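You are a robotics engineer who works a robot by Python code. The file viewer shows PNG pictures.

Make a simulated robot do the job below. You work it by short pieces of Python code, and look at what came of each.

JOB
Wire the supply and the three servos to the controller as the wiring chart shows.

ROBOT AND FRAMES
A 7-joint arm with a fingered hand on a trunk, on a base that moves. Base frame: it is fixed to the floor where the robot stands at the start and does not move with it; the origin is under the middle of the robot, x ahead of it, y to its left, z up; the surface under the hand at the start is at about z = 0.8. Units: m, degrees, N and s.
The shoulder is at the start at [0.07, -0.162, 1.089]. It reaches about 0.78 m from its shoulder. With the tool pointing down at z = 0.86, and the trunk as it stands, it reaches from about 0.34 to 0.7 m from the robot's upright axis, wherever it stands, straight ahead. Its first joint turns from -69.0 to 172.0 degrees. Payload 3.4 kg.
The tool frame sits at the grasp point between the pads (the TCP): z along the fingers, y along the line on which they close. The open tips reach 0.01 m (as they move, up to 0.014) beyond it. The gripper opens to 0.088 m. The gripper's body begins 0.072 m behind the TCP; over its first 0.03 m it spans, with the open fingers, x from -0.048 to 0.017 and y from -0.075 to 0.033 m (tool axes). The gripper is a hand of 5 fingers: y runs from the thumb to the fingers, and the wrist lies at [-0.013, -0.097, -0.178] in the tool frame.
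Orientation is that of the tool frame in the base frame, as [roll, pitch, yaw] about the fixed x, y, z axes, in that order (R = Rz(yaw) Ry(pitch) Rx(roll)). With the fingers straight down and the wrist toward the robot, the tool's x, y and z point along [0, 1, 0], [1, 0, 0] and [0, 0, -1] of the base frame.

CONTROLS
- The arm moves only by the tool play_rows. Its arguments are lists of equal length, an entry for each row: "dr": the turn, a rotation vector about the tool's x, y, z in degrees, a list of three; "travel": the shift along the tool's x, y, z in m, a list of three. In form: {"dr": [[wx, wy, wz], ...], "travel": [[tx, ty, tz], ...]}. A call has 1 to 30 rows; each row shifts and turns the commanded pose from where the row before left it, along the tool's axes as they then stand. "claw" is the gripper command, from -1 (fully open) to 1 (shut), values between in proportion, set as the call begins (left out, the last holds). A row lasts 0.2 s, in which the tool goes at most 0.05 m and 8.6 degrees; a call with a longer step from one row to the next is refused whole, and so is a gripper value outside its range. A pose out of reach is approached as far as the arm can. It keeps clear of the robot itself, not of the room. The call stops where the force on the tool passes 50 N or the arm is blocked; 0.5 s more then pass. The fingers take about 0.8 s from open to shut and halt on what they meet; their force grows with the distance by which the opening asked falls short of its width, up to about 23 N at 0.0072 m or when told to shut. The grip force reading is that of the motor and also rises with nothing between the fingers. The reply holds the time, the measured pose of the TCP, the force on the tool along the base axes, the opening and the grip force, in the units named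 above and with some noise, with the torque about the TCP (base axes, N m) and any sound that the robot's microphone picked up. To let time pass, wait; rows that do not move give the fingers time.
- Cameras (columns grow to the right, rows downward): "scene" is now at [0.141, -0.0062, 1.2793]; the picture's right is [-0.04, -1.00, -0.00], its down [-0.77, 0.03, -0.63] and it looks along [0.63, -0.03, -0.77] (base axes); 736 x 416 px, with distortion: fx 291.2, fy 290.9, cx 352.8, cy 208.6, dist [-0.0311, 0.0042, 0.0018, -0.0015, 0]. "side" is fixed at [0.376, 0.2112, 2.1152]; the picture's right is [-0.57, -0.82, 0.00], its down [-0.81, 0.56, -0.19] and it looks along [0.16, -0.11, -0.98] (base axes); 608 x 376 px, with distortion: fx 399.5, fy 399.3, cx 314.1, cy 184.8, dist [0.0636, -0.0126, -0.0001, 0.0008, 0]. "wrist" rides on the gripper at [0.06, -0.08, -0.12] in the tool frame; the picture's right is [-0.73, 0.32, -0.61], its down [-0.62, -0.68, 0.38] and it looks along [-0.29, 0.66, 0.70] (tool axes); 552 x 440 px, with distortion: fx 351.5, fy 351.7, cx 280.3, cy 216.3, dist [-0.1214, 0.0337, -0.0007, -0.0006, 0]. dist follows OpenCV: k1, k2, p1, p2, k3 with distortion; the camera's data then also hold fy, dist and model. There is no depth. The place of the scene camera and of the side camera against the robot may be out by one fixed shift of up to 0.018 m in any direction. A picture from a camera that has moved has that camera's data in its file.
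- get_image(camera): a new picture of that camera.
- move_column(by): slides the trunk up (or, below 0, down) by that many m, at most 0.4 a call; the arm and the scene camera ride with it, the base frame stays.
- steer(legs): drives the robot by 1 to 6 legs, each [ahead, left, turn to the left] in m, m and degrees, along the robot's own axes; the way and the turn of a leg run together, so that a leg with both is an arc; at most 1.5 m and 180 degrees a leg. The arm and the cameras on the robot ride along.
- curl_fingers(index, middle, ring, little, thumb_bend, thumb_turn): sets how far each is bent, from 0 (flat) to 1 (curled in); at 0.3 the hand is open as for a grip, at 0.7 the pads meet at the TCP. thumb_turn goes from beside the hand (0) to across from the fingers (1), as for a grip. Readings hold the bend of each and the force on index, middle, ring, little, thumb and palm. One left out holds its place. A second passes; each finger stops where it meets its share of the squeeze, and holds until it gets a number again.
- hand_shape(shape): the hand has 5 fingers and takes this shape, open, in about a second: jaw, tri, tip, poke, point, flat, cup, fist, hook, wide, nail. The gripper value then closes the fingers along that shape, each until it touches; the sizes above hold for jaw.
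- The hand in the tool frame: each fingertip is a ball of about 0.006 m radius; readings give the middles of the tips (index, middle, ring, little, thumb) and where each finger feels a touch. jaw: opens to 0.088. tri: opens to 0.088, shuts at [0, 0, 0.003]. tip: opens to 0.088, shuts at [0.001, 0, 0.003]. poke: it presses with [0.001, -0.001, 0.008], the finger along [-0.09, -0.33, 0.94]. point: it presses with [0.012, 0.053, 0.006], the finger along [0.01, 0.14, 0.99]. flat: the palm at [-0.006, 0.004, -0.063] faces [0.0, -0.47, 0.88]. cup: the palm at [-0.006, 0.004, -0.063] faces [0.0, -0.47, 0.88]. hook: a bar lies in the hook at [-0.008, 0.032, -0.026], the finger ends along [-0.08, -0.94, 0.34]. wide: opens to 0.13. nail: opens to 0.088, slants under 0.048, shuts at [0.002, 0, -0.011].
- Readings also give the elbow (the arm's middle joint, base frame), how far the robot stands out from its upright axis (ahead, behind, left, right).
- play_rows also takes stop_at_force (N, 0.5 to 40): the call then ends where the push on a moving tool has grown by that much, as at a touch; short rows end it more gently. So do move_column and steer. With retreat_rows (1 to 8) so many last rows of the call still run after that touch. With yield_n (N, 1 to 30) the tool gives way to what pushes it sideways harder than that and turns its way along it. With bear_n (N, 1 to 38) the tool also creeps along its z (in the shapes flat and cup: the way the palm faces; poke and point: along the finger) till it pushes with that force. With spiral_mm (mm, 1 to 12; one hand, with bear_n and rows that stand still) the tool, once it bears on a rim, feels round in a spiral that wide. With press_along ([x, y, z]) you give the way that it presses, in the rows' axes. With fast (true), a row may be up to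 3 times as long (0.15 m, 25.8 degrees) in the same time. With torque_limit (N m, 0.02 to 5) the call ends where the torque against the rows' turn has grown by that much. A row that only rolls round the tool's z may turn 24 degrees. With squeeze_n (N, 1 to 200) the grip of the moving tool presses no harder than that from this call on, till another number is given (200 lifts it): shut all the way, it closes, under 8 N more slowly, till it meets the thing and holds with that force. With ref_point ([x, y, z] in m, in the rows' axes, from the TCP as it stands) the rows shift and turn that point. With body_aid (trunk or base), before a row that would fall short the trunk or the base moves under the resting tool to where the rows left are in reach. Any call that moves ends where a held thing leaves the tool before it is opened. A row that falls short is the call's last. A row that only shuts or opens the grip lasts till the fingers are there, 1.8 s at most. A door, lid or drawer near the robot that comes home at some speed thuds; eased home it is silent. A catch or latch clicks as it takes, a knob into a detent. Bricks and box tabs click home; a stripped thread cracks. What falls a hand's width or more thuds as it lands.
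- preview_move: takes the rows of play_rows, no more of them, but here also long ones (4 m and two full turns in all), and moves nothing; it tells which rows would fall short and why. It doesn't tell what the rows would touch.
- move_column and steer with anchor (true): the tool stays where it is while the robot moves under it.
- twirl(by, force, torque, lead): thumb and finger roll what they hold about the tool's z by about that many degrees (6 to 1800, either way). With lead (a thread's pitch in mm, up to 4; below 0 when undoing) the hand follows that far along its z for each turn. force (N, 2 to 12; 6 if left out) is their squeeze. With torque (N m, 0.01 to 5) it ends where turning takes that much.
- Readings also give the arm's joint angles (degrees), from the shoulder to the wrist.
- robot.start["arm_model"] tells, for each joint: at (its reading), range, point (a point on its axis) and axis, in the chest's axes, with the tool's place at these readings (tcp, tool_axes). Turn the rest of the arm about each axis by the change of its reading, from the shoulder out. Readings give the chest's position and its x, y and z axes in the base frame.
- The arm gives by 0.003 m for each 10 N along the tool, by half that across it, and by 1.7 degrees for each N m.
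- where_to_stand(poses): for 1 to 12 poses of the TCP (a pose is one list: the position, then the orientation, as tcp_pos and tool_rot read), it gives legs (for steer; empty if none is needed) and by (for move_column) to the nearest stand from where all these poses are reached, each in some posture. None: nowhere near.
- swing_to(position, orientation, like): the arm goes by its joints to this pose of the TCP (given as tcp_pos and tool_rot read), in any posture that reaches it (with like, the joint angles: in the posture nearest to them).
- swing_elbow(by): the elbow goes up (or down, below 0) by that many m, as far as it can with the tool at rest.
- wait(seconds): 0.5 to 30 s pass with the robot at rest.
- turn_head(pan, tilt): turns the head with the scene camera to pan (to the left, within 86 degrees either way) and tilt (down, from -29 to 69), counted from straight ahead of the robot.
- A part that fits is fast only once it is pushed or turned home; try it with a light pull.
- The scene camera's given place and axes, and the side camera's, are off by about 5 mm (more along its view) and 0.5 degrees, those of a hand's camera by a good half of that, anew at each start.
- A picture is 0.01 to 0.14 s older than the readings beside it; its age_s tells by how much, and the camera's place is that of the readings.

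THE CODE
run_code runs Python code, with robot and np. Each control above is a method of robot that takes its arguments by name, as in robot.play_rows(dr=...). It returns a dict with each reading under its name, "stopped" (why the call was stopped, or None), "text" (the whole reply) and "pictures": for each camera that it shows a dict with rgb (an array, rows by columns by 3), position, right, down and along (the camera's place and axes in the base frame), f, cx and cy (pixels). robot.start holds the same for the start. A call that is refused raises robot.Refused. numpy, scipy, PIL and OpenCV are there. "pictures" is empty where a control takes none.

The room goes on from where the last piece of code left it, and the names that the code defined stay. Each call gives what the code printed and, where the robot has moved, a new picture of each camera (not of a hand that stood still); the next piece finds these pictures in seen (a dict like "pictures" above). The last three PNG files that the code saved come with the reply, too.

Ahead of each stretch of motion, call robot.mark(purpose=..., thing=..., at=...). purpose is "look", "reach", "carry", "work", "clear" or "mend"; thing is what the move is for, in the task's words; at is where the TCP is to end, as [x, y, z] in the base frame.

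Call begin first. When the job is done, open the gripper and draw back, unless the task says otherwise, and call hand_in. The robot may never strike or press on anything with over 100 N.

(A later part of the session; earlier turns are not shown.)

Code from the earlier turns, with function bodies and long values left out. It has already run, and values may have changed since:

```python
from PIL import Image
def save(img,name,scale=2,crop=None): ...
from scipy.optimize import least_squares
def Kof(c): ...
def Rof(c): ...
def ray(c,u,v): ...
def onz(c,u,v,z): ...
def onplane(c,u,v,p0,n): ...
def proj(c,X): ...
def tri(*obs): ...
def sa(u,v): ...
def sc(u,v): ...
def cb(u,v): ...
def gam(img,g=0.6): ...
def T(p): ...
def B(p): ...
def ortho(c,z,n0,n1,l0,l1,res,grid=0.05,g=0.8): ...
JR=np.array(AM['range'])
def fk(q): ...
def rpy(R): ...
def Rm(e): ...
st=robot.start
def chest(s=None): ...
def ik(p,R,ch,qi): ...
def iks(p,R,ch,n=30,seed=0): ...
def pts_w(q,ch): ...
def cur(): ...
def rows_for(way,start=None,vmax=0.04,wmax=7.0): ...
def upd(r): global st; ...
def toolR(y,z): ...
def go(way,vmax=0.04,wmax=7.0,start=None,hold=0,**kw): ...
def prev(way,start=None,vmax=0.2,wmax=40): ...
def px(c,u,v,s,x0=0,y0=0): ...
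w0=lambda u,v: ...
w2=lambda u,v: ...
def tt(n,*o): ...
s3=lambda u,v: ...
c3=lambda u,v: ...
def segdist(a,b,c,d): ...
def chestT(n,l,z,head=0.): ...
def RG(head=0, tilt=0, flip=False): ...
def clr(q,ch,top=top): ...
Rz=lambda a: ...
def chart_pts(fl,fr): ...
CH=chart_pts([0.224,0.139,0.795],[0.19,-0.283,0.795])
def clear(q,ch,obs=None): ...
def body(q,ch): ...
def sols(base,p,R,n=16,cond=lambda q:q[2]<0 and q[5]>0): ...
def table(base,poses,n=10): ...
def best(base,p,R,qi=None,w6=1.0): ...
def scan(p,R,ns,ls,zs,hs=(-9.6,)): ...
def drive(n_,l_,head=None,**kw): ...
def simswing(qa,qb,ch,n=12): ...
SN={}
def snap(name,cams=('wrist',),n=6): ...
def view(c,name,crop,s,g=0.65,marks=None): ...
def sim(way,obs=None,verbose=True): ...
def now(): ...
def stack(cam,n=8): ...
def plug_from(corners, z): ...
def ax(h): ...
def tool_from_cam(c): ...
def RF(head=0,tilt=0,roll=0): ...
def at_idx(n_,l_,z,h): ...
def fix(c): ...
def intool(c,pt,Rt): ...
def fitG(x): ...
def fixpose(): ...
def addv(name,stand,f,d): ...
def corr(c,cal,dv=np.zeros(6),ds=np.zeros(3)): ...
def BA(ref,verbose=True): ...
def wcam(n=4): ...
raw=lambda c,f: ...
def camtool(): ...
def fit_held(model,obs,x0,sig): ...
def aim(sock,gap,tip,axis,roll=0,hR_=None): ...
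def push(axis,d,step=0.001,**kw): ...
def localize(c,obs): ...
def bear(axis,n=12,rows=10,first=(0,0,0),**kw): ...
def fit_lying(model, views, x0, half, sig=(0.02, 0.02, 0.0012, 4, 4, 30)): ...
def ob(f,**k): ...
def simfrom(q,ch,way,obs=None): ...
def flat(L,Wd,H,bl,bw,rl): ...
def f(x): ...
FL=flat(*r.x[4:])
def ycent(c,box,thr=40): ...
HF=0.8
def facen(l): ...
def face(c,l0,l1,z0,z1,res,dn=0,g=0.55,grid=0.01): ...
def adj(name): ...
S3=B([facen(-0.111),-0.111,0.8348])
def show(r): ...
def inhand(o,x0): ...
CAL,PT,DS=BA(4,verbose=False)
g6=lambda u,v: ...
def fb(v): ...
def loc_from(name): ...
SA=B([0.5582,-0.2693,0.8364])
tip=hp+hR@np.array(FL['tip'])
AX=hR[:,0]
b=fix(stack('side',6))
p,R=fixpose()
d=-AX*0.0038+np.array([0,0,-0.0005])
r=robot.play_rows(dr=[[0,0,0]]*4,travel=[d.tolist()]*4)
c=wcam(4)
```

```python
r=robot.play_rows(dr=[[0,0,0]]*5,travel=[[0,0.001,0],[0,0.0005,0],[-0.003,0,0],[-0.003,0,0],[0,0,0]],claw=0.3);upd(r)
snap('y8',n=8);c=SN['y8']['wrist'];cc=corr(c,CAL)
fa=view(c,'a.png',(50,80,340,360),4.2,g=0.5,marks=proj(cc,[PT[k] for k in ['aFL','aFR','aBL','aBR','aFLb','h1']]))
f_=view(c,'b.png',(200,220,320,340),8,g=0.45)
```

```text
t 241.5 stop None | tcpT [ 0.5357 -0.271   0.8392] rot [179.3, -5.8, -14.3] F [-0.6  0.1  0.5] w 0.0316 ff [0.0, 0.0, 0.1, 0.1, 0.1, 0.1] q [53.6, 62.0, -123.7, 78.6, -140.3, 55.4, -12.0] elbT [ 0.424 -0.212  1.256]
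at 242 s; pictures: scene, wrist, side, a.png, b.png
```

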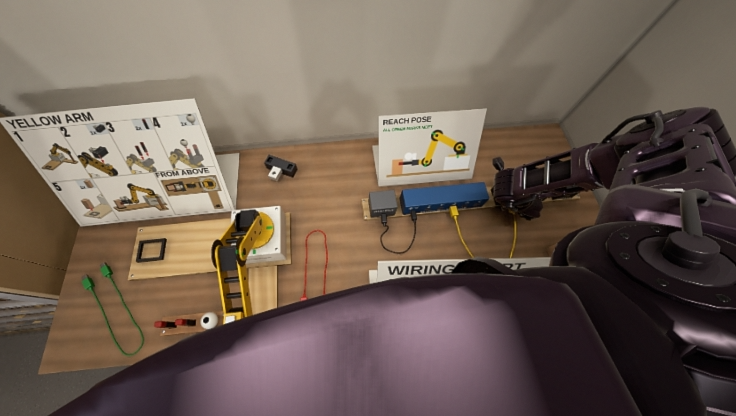

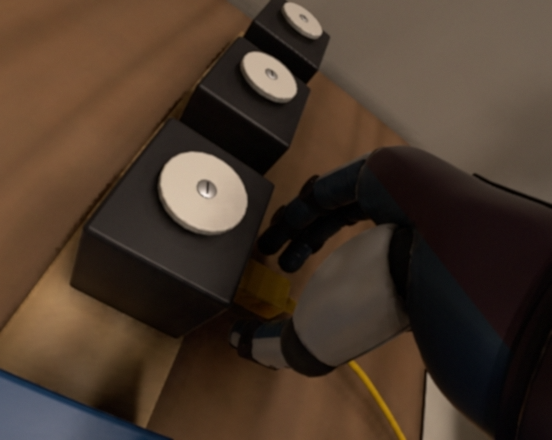

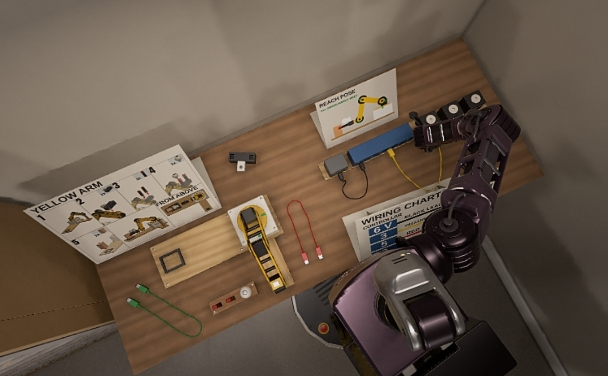

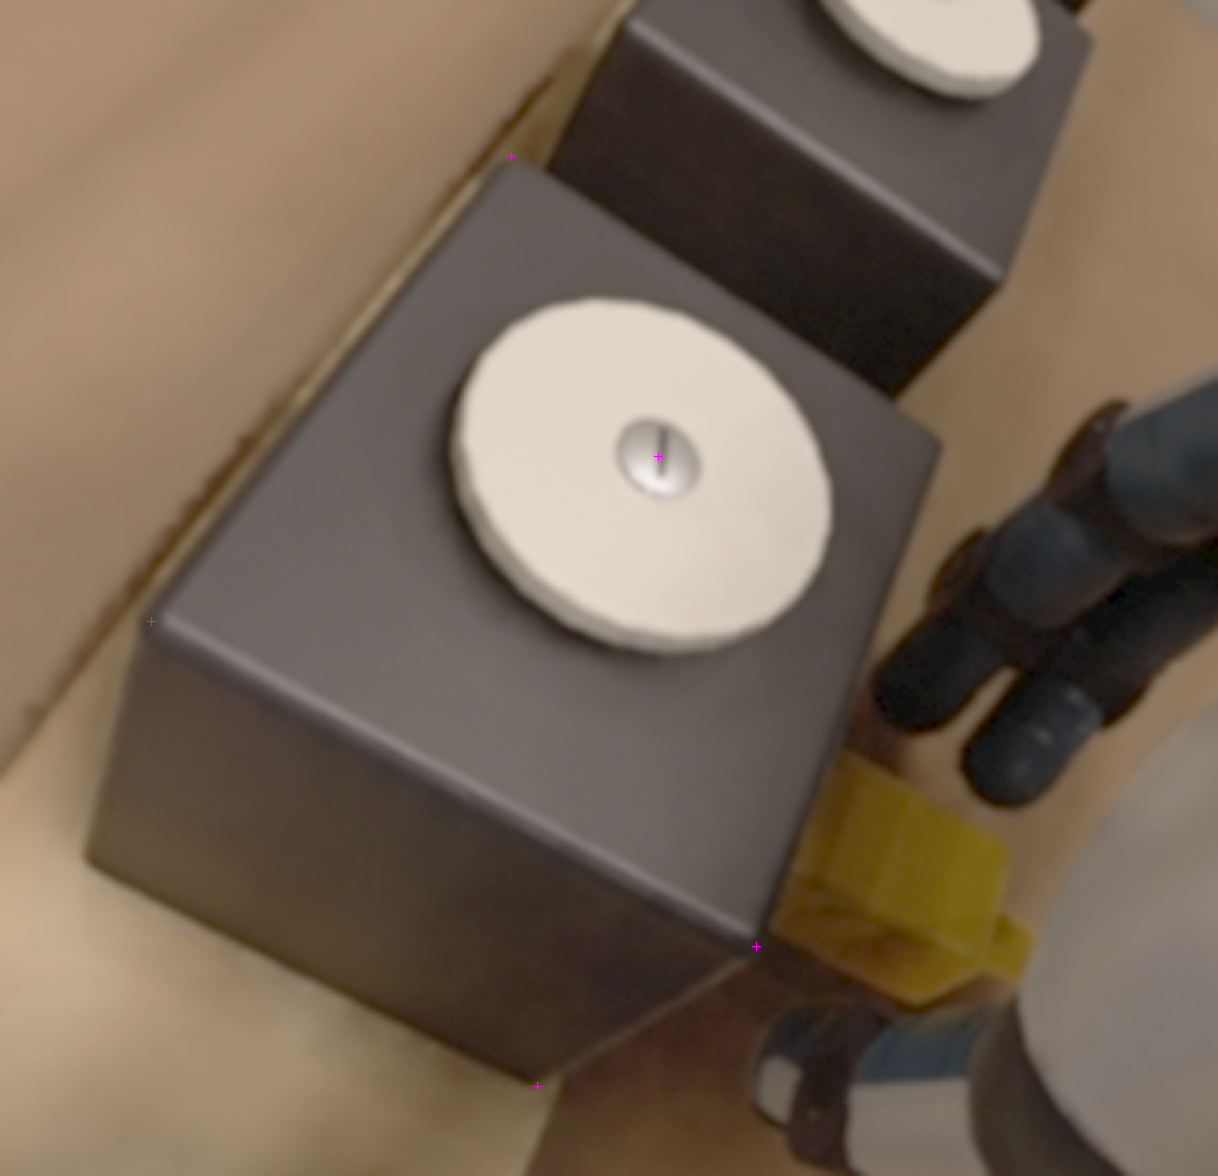

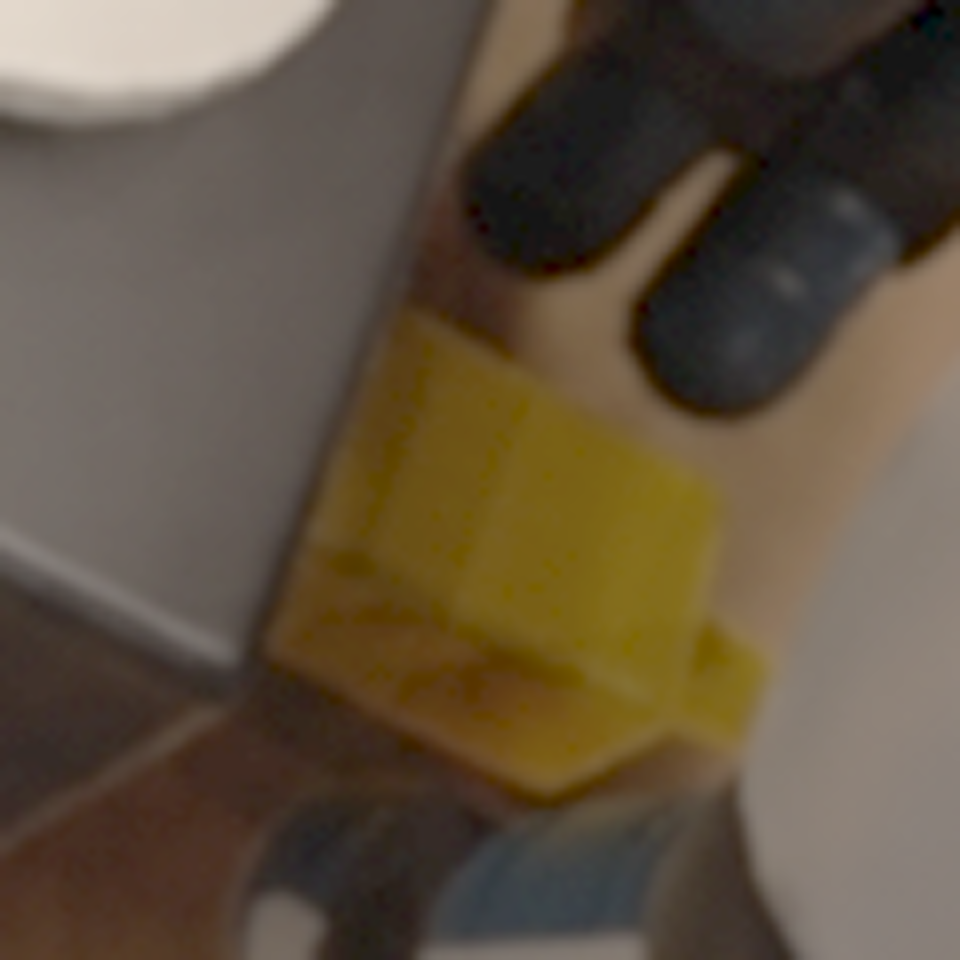

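```python
addv('y8',4,fa,dict(aBL=(150,618),aBR=(511,154),aFL=(756,950),aFR=(946,440),aFLb=(536,1086),h1=(661,453),bBL=(631,14),bFL=(1003,278),bFR=(1094,40)))
c8=adj('y8')
def fit_sock(c,pts,lines,S,sl=0.0005,sz=0.003):
    def f(x):
        p,R=B(x[:3]),RF(x[5],x[4],x[3]);P=lambda k:proj(c,(R@np.array(FL[k])+p)[None])[0]
        res=[(P(k)-np.array(v))/0.6 for k,v in pts.items()]
        for (a,b),v in lines:
            A,Bb=P(a),P(b);d=(Bb-A)/np.linalg.norm(Bb-A);res.append([np.cross(d,np.array(v)-A)/0.5])
        m=T(p+R@np.array([0.02,0,0]));s=T(S)
        res.append([(m[1]-s[1])/sl,(m[2]-s[2])/sz,x[3]/2,x[4]/6,(x[5]-HF)/5]);return np.concatenate(res)
    s=T(S);r=least_squares(f,[s[0]-0.016,s[1],s[2],0,0,HF],x_scale=[.001]*3+[1]*3);print(r.x.round(4),r.fun.round(1));print('gap',s[0]-r.x[0]-0.0128);return r.x
g=lambda u,v:px(c8,u,v,8,200,220)[1:]
xs=fit_sock(c8,dict(RRT=g(730,488),RLT=g(660,718),RLB=g(548,805)),[(('FRT','RRT'),g(410,303)),(('FLB','RLB'),g(262,650)),(('FLT','RLT'),g(305,535))],SA)
ct=camtool();Rt=Rof(c8)@Rof(ct).T;pt=c8['position']-Rt@ct['position'];print(T(pt),Rt.T@(B(xs[:3])-pt))
# same for the plug seated in socket 3
c5=corr(SN['y5']['wrist'],CAL);g=lambda u,v:px(c5,u,v,5,100,140)[1:]
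print(proj(c5,[PT['cFR']]),g(680,145))
x3=fit_sock(c5,dict(RRT=g(548,905),RLT=g(500,1040),RLB=g(447,1062)),[(('FRT','RRT'),g(365,808)),(('FLB','RLB'),g(285,985)),(('FLT','RLT'),g(305,935))],S3)
```

```text
[ 0.5417 -0.2676  0.8373  3.7135 -5.6793 -3.1048] [-0.7  0.2 -1.2  1.6  1.4 -0.9 -0.9  1.8  0.5  1.3 -0.4  1.9 -0.9 -0.8]
gap 0.003663723175241917
[ 0.5366 -0.2693  0.8381] [ 0.0048 -0.0022  0.0012]
[[237.0205 169.1863]] (235.6, 168.6)
[ 0.5444 -0.1125  0.8384  5.8366  5.9572  1.1985] [-0.4 -0.8  0.3  0.3  0.1  0.4  1.4  0.5 -2.8 -2.1  1.9  2.9  1.   0.1]
gap -0.0016366991897841191
at 242 s; pictures: none, as the robot has not moved
```

```python
r=robot.play_rows(dr=[[0,0,-1.0]]+[[0,0,0]]*4,travel=[[-0.0025,-0.0012,0]]+[[0,0,0]]*4,claw=1,squeeze_n=200);upd(r);print(r['fingertips'],r['touch'],r['wrist_torque'])
c=wcam(4);f_=view(c,'b.png',(200,220,320,340),8,g=0.45)
```

```text
t 243.0 stop None | tcpT [ 0.5332 -0.2692  0.839 ] rot [179.0, -5.6, -13.1] F [-2.9 -1.6  0.5] w 0.0113 ff [10.7, 12.5, 0.0, 0.1, 21.6, 0.1] q [53.6, 62.5, -124.0, 79.9, -141.8, 55.8, -11.7] elbT [ 0.423 -0.211  1.258]
[[0.0069, 0.01, 0.0031], [-0.0043, 0.0112, 0.0032], [-0.0204, -0.0063, -0.0504], [-0.0304, -0.0072, -0.0548], [-0.0001, -0.0126, 0.0016]] [[0.0071, 0.0072, 0.0024], [-0.0039, 0.0076, 0.0042], None, None, [0.0001, -0.0084, 0.0019]] [0.01, 0.03, -0.03]
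at 243 s; pictures: scene, wrist, side, b.png
```

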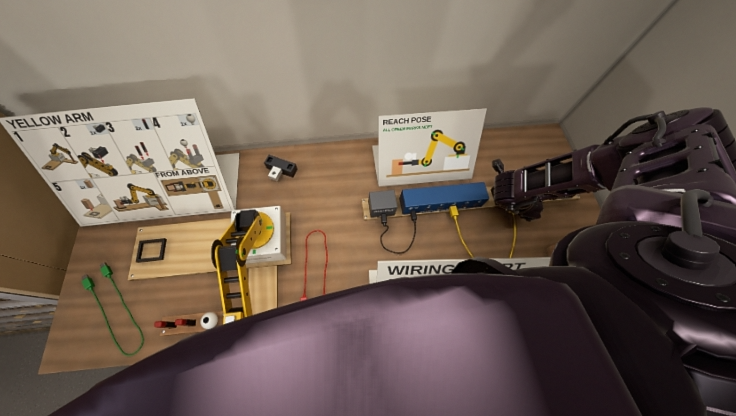

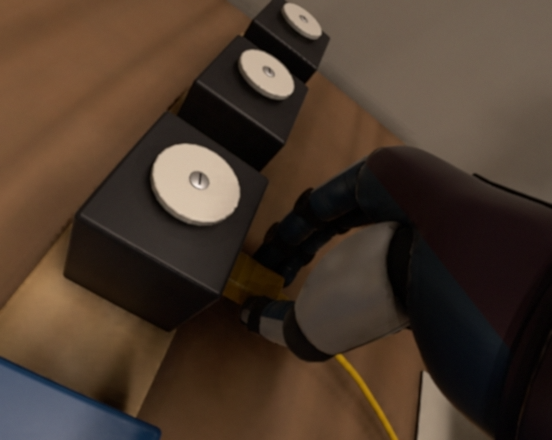

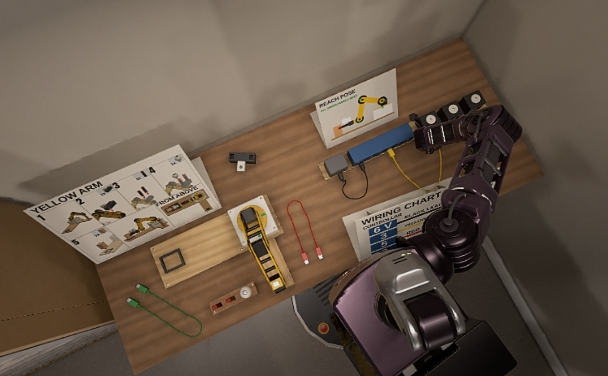

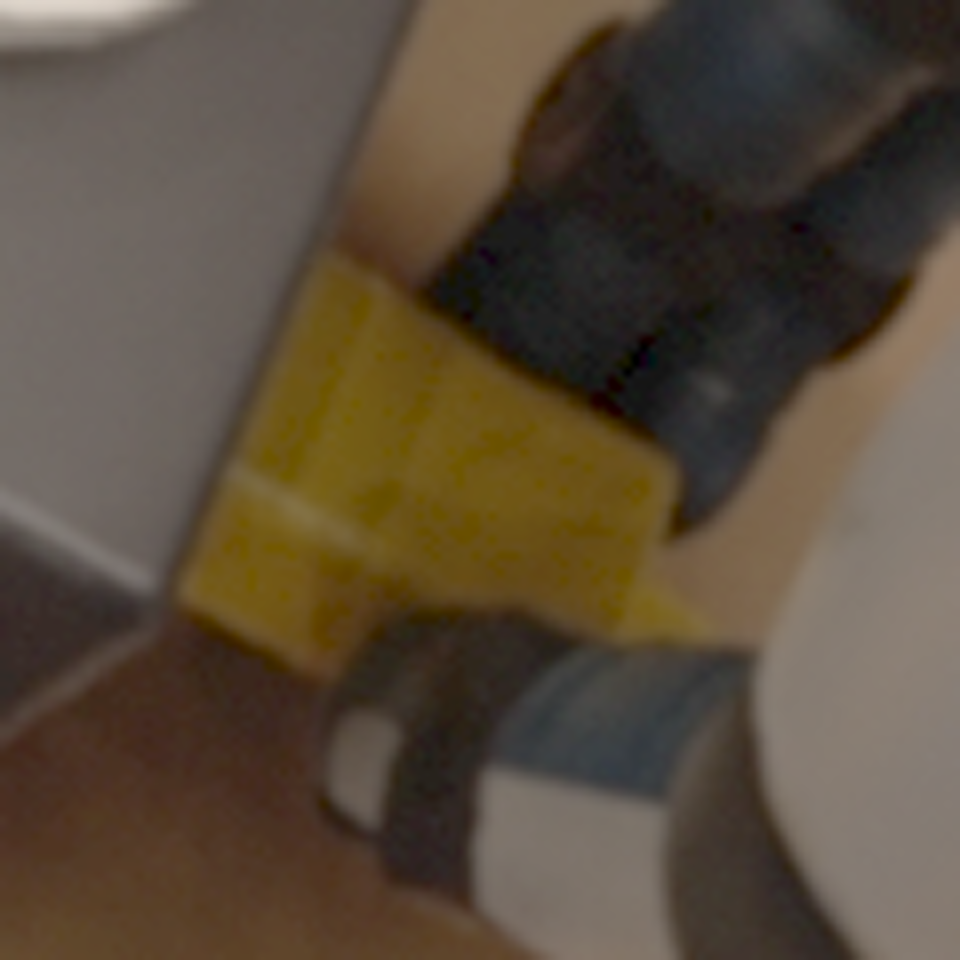

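```python
robot.mark(purpose='work',thing='yellow lead into SHOULDER',at=(np.array(st['tcp_pos'])+0.007*B(ax(HF))).tolist())
AXw=cur()[1].T@B(ax(HF))
r=robot.play_rows(dr=[[0,0,0]]*12,travel=[[0,-0.0005,0]]*4+[[0,0,0]]*8,bear_n=22,press_along=AXw.tolist());upd(r);print(r['fingertips'],r['wrist_torque'],r.get('mean force'))
c=wcam(4);f_=view(c,'b.png',(200,220,320,340),8,g=0.45)
```

```text
t 245.6 stop None | tcpT [ 0.5462 -0.2698  0.8403] rot [178.7, -5.3, -13.5] F [-18.3  -2.8   0.4] w 0.0096 ff [11.2, 12.4, 0.0, 0.0, 20.7, 0.0] q [54.3, 60.4, -123.2, 76.0, -138.2, 55.6, -15.4] elbT [ 0.428 -0.205  1.254]
   >>> heard: snap
[[0.0051, 0.0095, 0.0039], [-0.0072, 0.0117, 0.0038], [-0.0211, -0.0039, -0.0552], [-0.0303, -0.0038, -0.0591], [-0.007, -0.0116, 0.0015]] [-0.03, 0.05, -0.11] [-16.54, -0.28, 0.06]
at 246 s; pictures: scene, wrist, side, b.png
```

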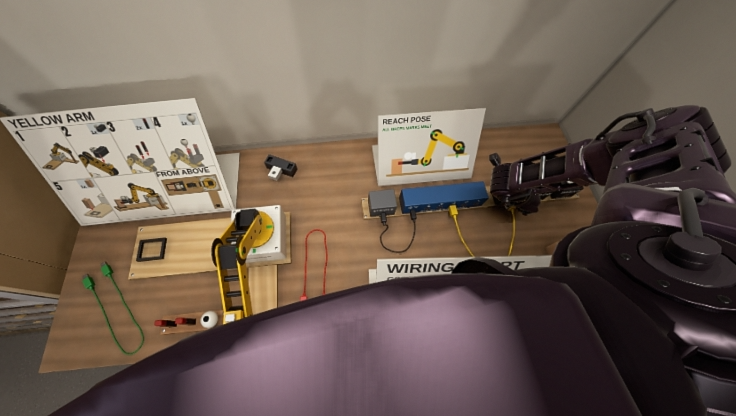

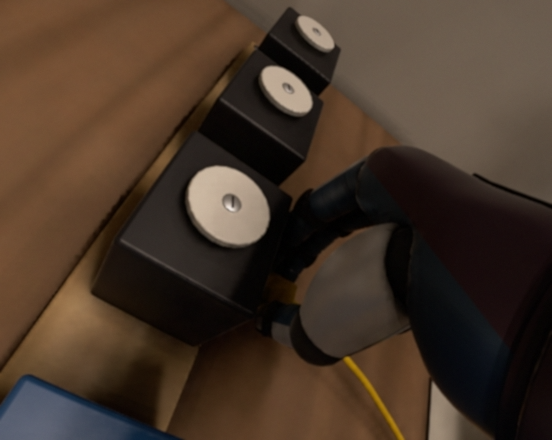

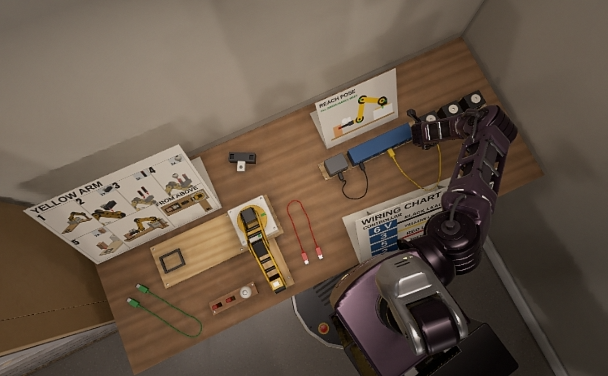

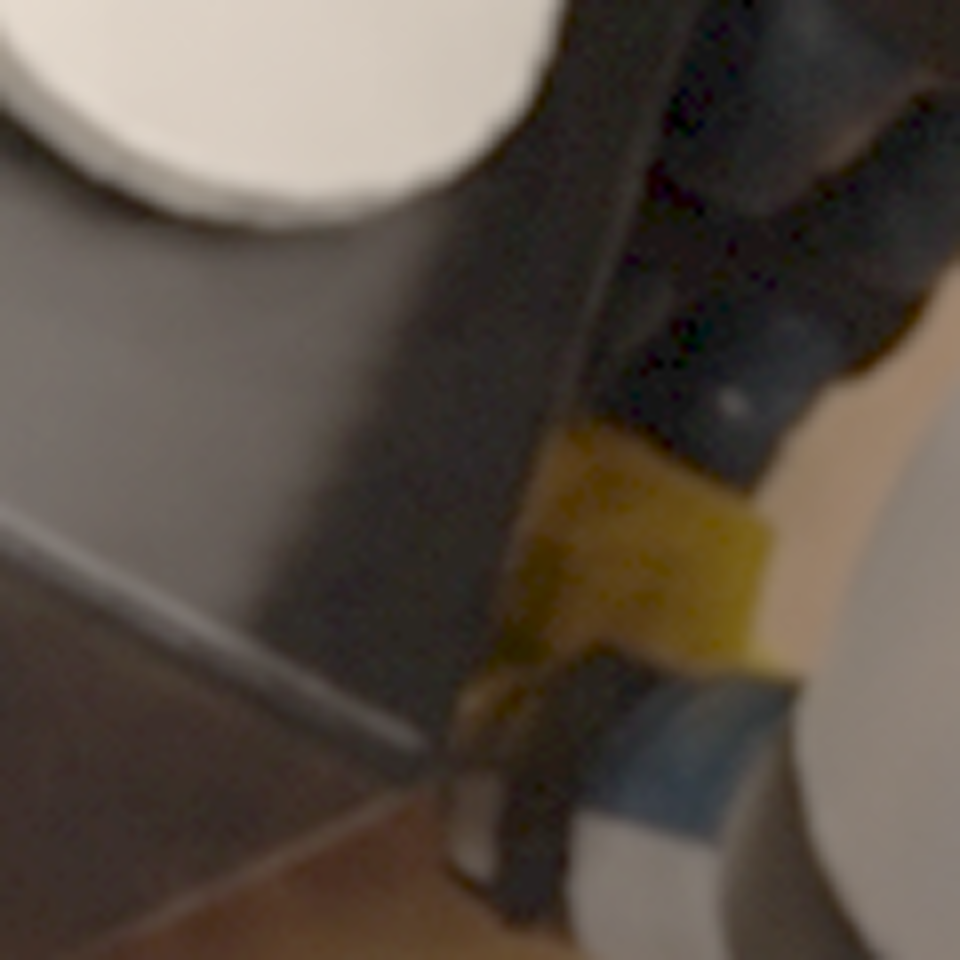

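```python
robot.mark(purpose='clear',thing='yellow lead in SHOULDER',at=B([0.51,-0.26,0.92]).tolist())
d=-AXw*0.0036+np.array([0,0.0004,0])
r=robot.play_rows(dr=[[0,0,0]]*4,travel=[d.tolist()]*4);upd(r)
p,R=cur()
r=go([(p-0.002*B(ax(HF)),R)],hold=1,claw=0.25)
r=go([(B([0.532,-0.269,0.85]),R,0.008),(B([0.515,-0.26,0.92]),RF(-10,5),0.025)])
snap('y9',n=6);c=corr(SN['y9']['wrist'],CAL);f9=view(c,'a.png',(40,150,340,440),4,g=0.55)
cs=fix(stack('side',8));fs=view(cs,'b.png',(215,170,385,310),8,g=0.7)
Image.fromarray(ortho(cs,0.807,0.2,0.65,0.05,0.6,0.0005)).save('c.png')
```

```text
t 246.9 stop None | tcpT [ 0.5438 -0.2694  0.839 ] rot [178.9, -6.0, -13.2] F [ 1.  -2.5  0.3] w 0.0096 ff [11.6, 12.3, 0.0, 0.0, 21.0, 0.0] q [53.7, 61.6, -123.1, 78.1, -140.6, 55.7, -13.2] elbT [ 0.425 -0.211  1.257]
t 247.9 stop None | tcpT [ 0.5399 -0.2677  0.8402] rot [179.0, -5.8, -13.1] F [-0.2  0.4  0.4] w 0.0316 ff [0.0, 0.0, 0.0, 0.0, 0.1, 0.0] q [53.6, 62.0, -123.1, 78.8, -141.0, 55.8, -12.9] elbT [ 0.424 -0.21   1.255]
t 249.4 stop None | tcpT [ 0.5144 -0.2615  0.9213] rot [-180.0, -5.2, -19.5] F [ 0.5  0.1 -0.2] w 0.0333 ff [0.0, 0.0, 0.0, 0.1, 0.1, 0.0] q [63.1, 77.0, -120.0, 100.7, -138.9, 69.9, -15.6] elbT [ 0.383 -0.252  1.313]
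at 249 s; pictures: scene, wrist, side, a.png, b.png, c.png
```

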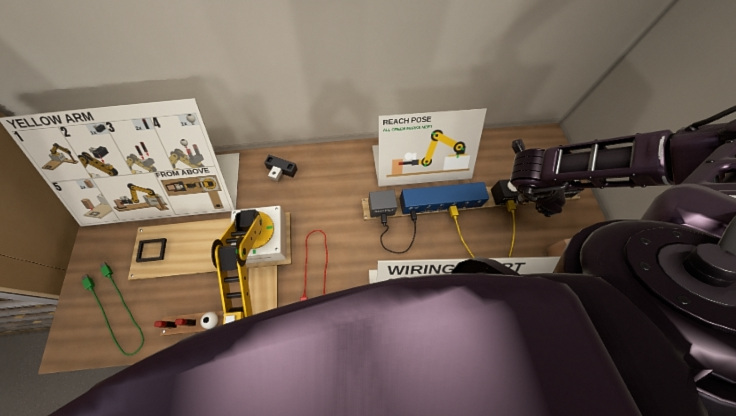

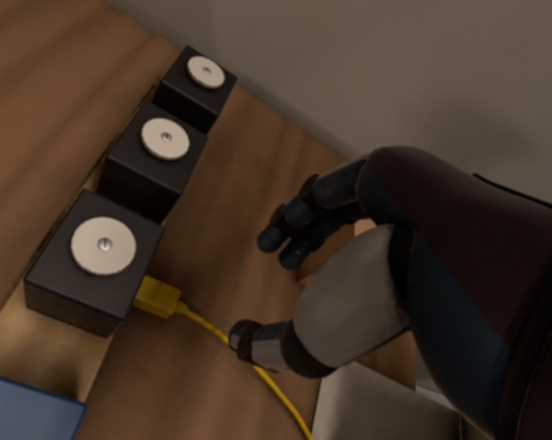

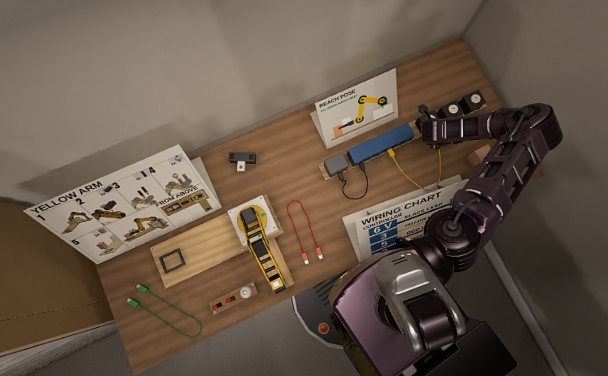

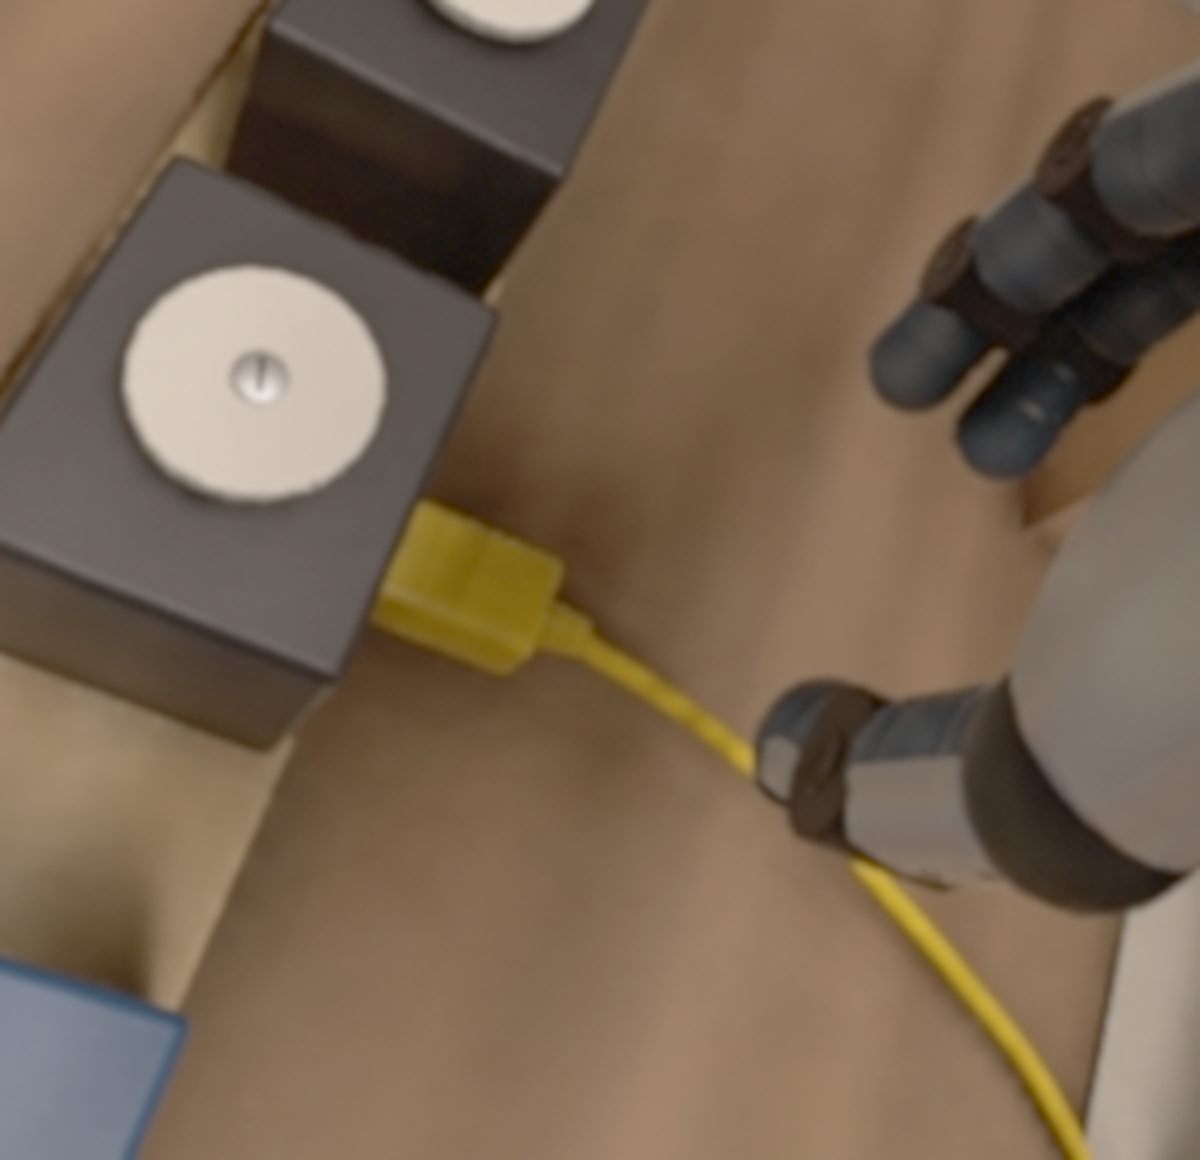

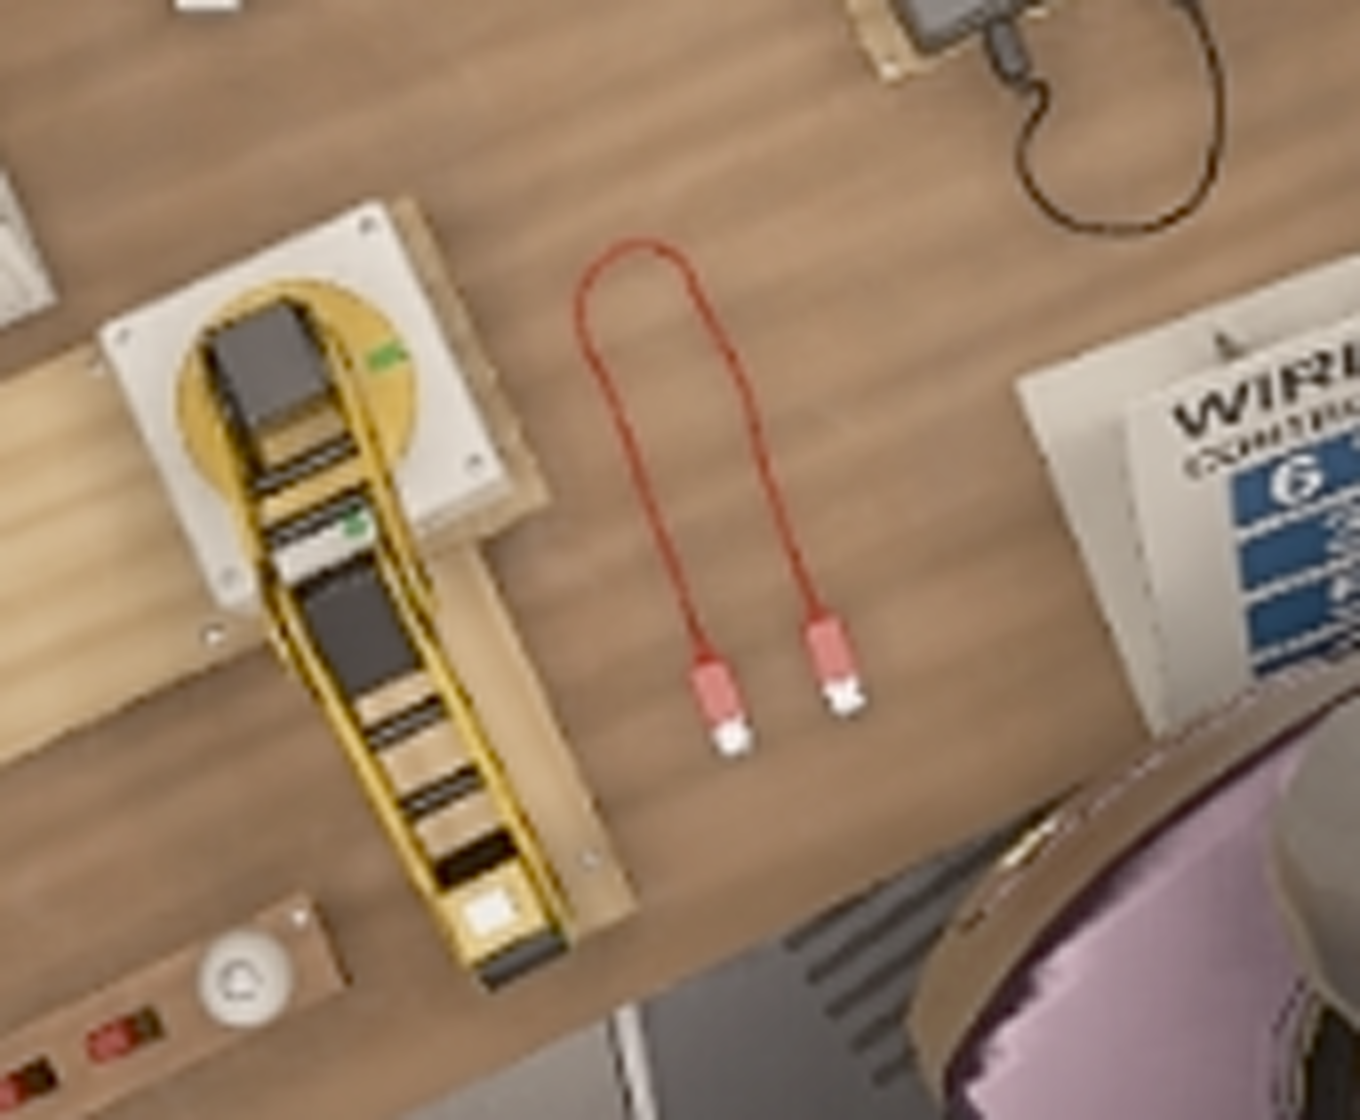

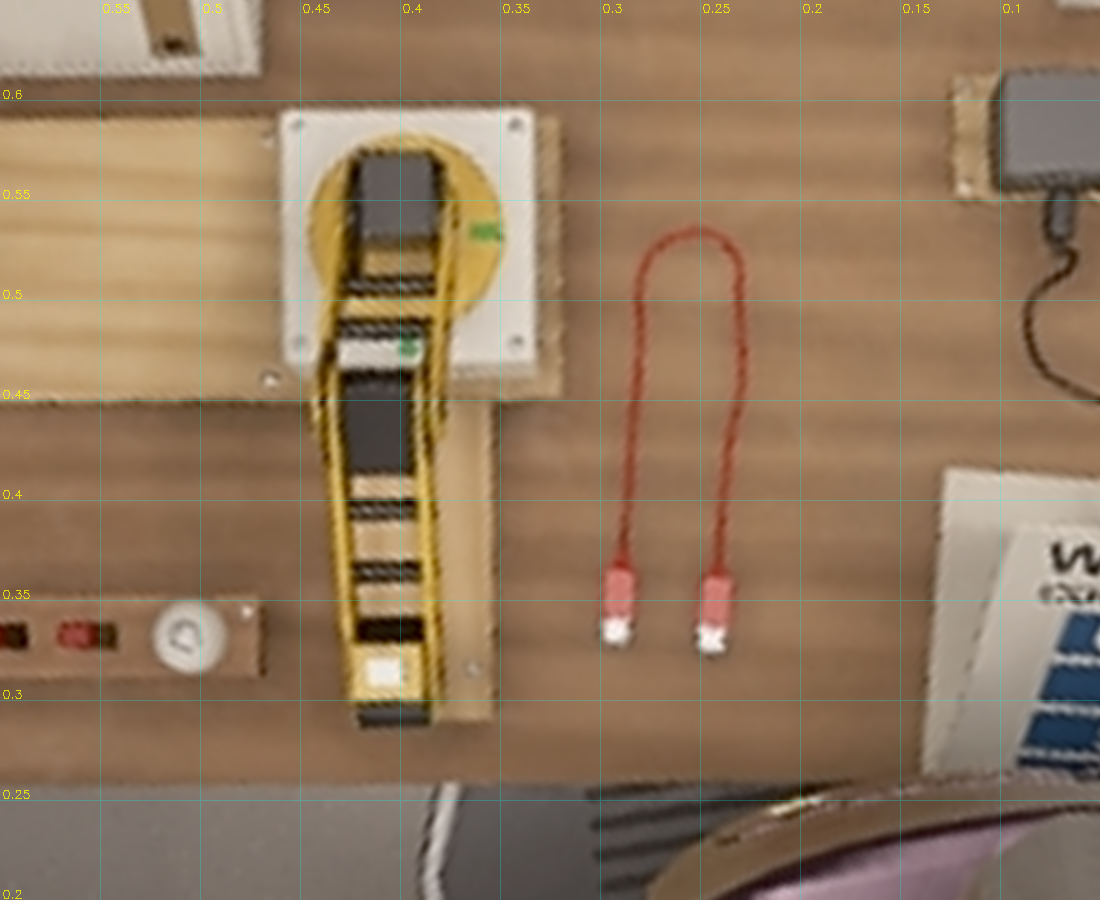

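```python
b=fix(stack('scene',6));fc=view(b,'c.png',(190,190,340,330),8,g=0.7)
cs2=fix(stack('side',4))
print(T(CH).min(0),T(CH).max(0),len(CH))
print(JR)
for ro in (0,10):
    print('roll',ro,T(B([0.353,0.2905,0.812])+RF(176,5,ro)@np.array([-0.013,-0.097,-0.178])))
pl_=[0.355,0.2905,0.812]
for qi in ([55,35,-120,70,-125,60,-15.],[55,35,-120,70,-20,60,60.],[55,45,-120,70,20,60,100.]):
  print(qi)
  for n_ in (0.05,0.12):
    for l_ in (0.3,0.45,0.6,0.7):
        q,ch,e=best((n_,l_,1.37,0.2),pl_,RF(176,5),qi=qi)
        print((n_,l_),'ERR' if e>1 else '',q.round(0),T(pts_w(q,ch)[3]).round(2),clear(q,ch))
```

```text
[ 0.19   -0.2951  0.795 ] [0.3966 0.139  1.063 ] 1438
[[ -66.  170.]
 [ -23.  147.]
 [-147.  147.]
 [   2.  144.]
 [-164.  164.]
 [ -81.   81.]
 [-172.  172.]]
roll 0 [0.3746 0.1918 0.9882]
roll 10 [0.3781 0.224  1.0023]
[55, 35, -120, 70, -125, 60, -15.0]
(0.05, 0.3)  [  51.   36. -121.   89. -139.    6. -169.] [0.37 0.03 1.19] ('fore2', -0.038, 'wall', 0.527)
(0.05, 0.45)  [  54.   52. -131.   85. -164.  -14. -151.] [0.34 0.11 1.23] ('fore2', -0.016, 'wall', 0.606)
(0.05, 0.6)  [  50.   58. -136.   62. -164.  -41. -155.] [0.31 0.23 1.24] ('fore2', 0.021, 'wall', 0.704)
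(0.05, 0.7) ERR [  28.   48. -128.   12. -159.  -76. -152.] [0.27 0.36 1.16] ('fore2', 0.029, 'wall', 0.709)
(0.12, 0.3)  [  38.   41. -111.   99. -164.   16. -154.] [ 0.39 -0.    1.17] ('fore2', -0.027, 'wall', 0.5)
(0.12, 0.45)  [  40.   59. -119.   95. -164.   -6. -161.] [0.36 0.08 1.22] ('fore2', -0.029, 'wall', 0.575)
(0.12, 0.6)  [  42.   66. -129.   74. -164.  -34. -164.] [0.35 0.2  1.25] ('fore2', 0.015, 'wall', 0.685)
(0.12, 0.7)  [  29.   62. -123.   43. -164.  -59. -163.] [0.33 0.31 1.22] ('fore2', 0.028, 'wall', 0.707)
[55, 35, -120, 70, -20, 60, 60.0]
(0.05, 0.3)  [  47.   38. -115.   89. -123.    9.  172.] [0.35 0.02 1.18] ('fore2', -0.043, 'wall', 0.519)
(0.05, 0.45)  [  47.   55. -119.   85.  -15.   14.   55.] [0.32 0.09 1.22] ('fore2', -0.019, 'wall', 0.593)
(0.05, 0.6)  [  40.   62. -116.   62.   -2.   41.   36.] [0.29 0.21 1.23] ('fore2', 0.018, 'wall', 0.694)
(0.05, 0.7) ERR [  25.   49. -107.   12.    1.   76.   30.] [0.27 0.36 1.16] ('fore2', 0.029, 'wall', 0.709)
(0.12, 0.3)  [  42.   40. -117.   99.    5.  -15.   40.] [0.4  0.01 1.17] ('fore2', -0.022, 'wall', 0.507)
(0.12, 0.45)  [  38.   59. -115.   95.   -4.    5.   37.] [0.36 0.07 1.22] ('fore2', -0.031, 'wall', 0.573)
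(0.12, 0.6)  [  32.   68. -114.   74.    3.   33.   25.] [0.33 0.19 1.25] ('fore2', 0.013, 'wall', 0.679)
(0.12, 0.7)  [  24.   63. -111.   43.    7.   58.   21.] [0.32 0.3  1.22] ('fore2', 0.028, 'wall', 0.707)
[55, 45, -120, 70, 20, 60, 100.0]
(0.05, 0.3)  [  51.   36. -121.   89.   41.   -6.   11.] [0.37 0.03 1.19] ('fore2', -0.038, 'wall', 0.527)
(0.05, 0.45)  [  47.   55. -119.   85.  -15.   14.   55.] [0.32 0.09 1.22] ('fore2', -0.019, 'wall', 0.593)
(0.05, 0.6)  [  40.   62. -116.   62.   -2.   41.   36.] [0.29 0.21 1.23] ('fore2', 0.018, 'wall', 0.694)
(0.05, 0.7) ERR [  25.   49. -106.   12.    1.   76.   30.] [0.27 0.36 1.16] ('fore2', 0.029, 'wall', 0.709)
(0.12, 0.3)  [  42.   40. -117.   99.    5.  -15.   40.] [0.4  0.01 1.17] ('fore2', -0.022, 'wall', 0.507)
(0.12, 0.45)  [  38.   59. -115.   95.   -4.    5.   37.] [0.36 0.07 1.22] ('fore2', -0.031, 'wall', 0.573)
(0.12, 0.6)  [  32.   68. -114.   74.    3.   33.   25.] [0.33 0.19 1.25] ('fore2', 0.013, 'wall', 0.679)
(0.12, 0.7)  [  24.   63. -111.   43.    7.   58.   21.] [0.32 0.3  1.22] ('fore2', 0.028, 'wall', 0.707)
at 249 s; pictures: c.png
```

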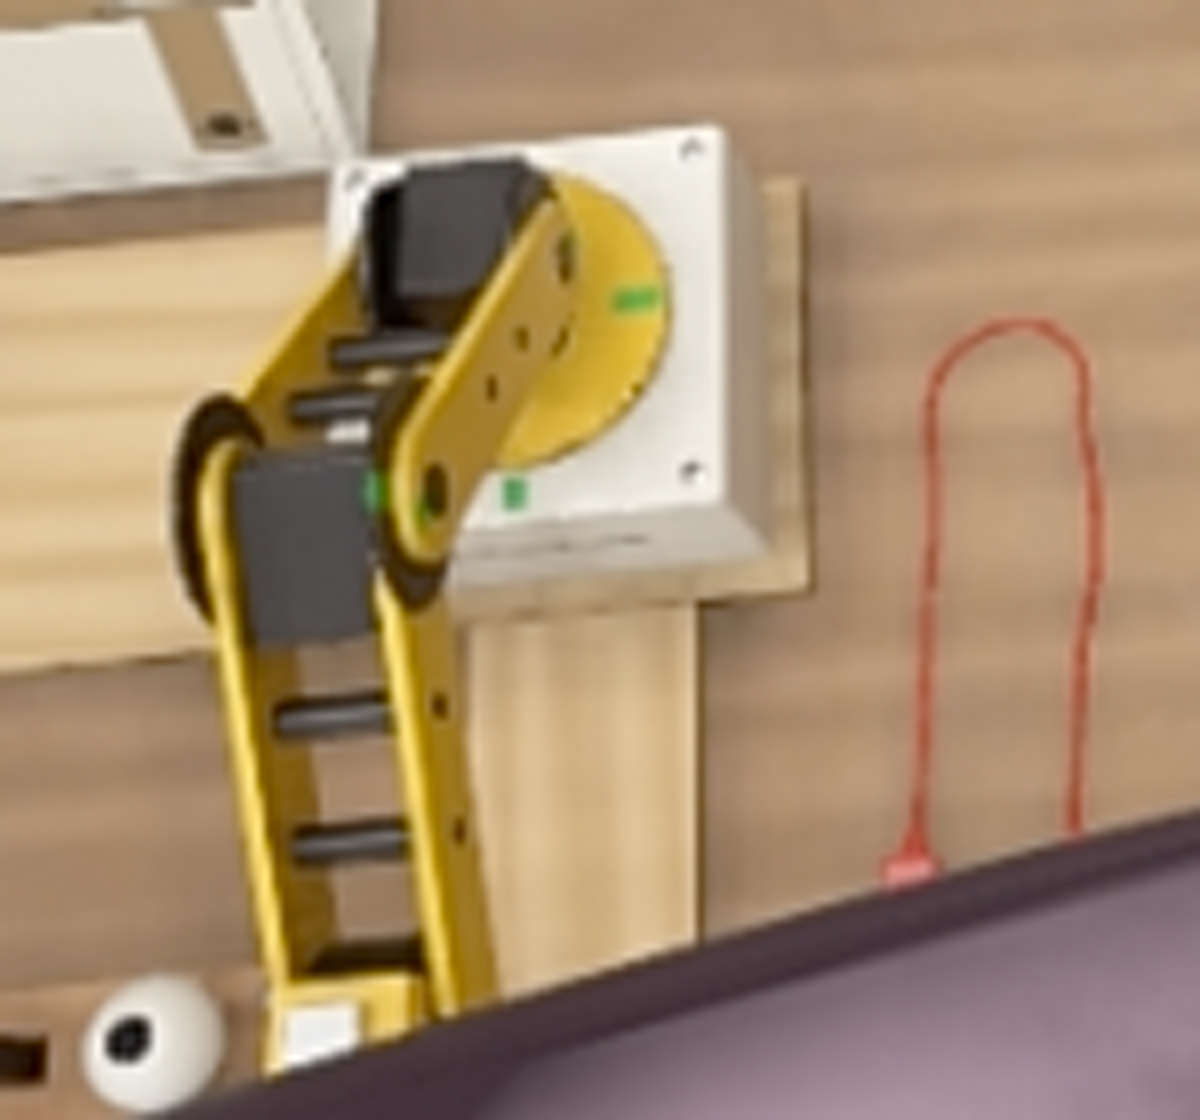

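```python
tt('elbBL',fc(232,455),fs(298,592));tt('elbFL',fc(248,640),fs(350,695));tt('elbFR',fc(378,625),fs(425,665))
tt('shFL',fc(398,295),fs(258,428));tt('shBR',fc(525,158),fs(290,302));tt('wr',fc(320,1030),fs(488,908));tt('baseFR',fc(720,497),fs(508,478));tt('ball',fc(130,1040),fs(240,980))
Image.fromarray(ortho(cs,0.807,0.2,0.9,0.3,0.95,0.0006)).save('a.png')
for ro in (8,12):
  for n_ in (0.05,0.12):
    for l_ in (0.5,0.57,0.64):
        q,ch,e=best((n_,l_,1.37,0.2),pl_,RF(176,5,ro),qi=[55,35,-120,70,-20,60,60.])
        print(ro,(n_,l_),'ERR' if e>1 else '',q.round(0),T(pts_w(q,ch)[3]).round(2),clear(q,ch))
```

```text
elbBL [0.4355 0.4028 1.0253] [0.0027, 0.0027]
elbFL [0.3973 0.4026 1.0078] [0.0033, 0.0033]
elbFR [0.3976 0.3751 1.0045] [0.0015, 0.0015]
shFL [0.5077 0.403  0.9341] [0.0016, 0.0016]
shBR [0.5485 0.3734 0.9269] [0.0001, 0.0001]
wr [0.3134 0.3905 0.9812] [0.0029, 0.0029]
baseFR [0.4602 0.329  0.8704] [0.0001, 0.0001]
ball [0.3288 0.5035 0.8328] [0.0033, 0.0033]
8 (0.05, 0.5)  [  51.   58. -123.   85.  -36.   13.   76.] [0.32 0.13 1.24] ('fore2', 0.012, 'wall', 0.632)
8 (0.05, 0.57)  [  48.   62. -121.   76.  -18.   23.   53.] [0.3  0.19 1.25] ('fore2', 0.03, 'wall', 0.683)
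8 (0.05, 0.64)  [  43.   63. -119.   62.   -9.   36.   41.] [0.29 0.25 1.24] ('fore2', 0.046, 'wall', 0.727)
8 (0.12, 0.5)  [  41.   63. -119.   95.  -66.    5.   99.] [0.36 0.11 1.24] ('fore2', 0.003, 'wall', 0.611)
8 (0.12, 0.57)  [  39.   68. -118.   87.  -14.   15.   43.] [0.34 0.16 1.25] ('fore2', 0.022, 'wall', 0.665)
8 (0.12, 0.64)  [  35.   70. -116.   74.   -4.   28.   31.] [0.33 0.23 1.26] ('fore2', 0.042, 'wall', 0.711)
12 (0.05, 0.5)  [  53.   57. -125.   88.  -61.   11.  102.] [0.33 0.14 1.24] ('fore2', 0.022, 'wall', 0.637)
12 (0.05, 0.57)  [  50.   62. -123.   79.  -30.   19.   66.] [0.31 0.19 1.25] ('fore2', 0.04, 'wall', 0.687)
12 (0.05, 0.64)  [  46.   64. -121.   66.  -16.   31.   48.] [0.29 0.25 1.25] ('fore2', 0.057, 'wall', 0.73)
12 (0.12, 0.5)  [  44.   62. -121.   98. -122.    7.  156.] [0.36 0.12 1.24] ('fore2', 0.013, 'wall', 0.615)
12 (0.12, 0.57)  [  41.   68. -120.   90.  -35.   10.   65.] [0.34 0.17 1.26] ('fore2', 0.032, 'wall', 0.666)
12 (0.12, 0.64)  [  38.   70. -118.   78.  -12.   22.   39.] [0.33 0.23 1.26] ('fore2', 0.051, 'wall', 0.715)
at 249 s; pictures: a.png
```

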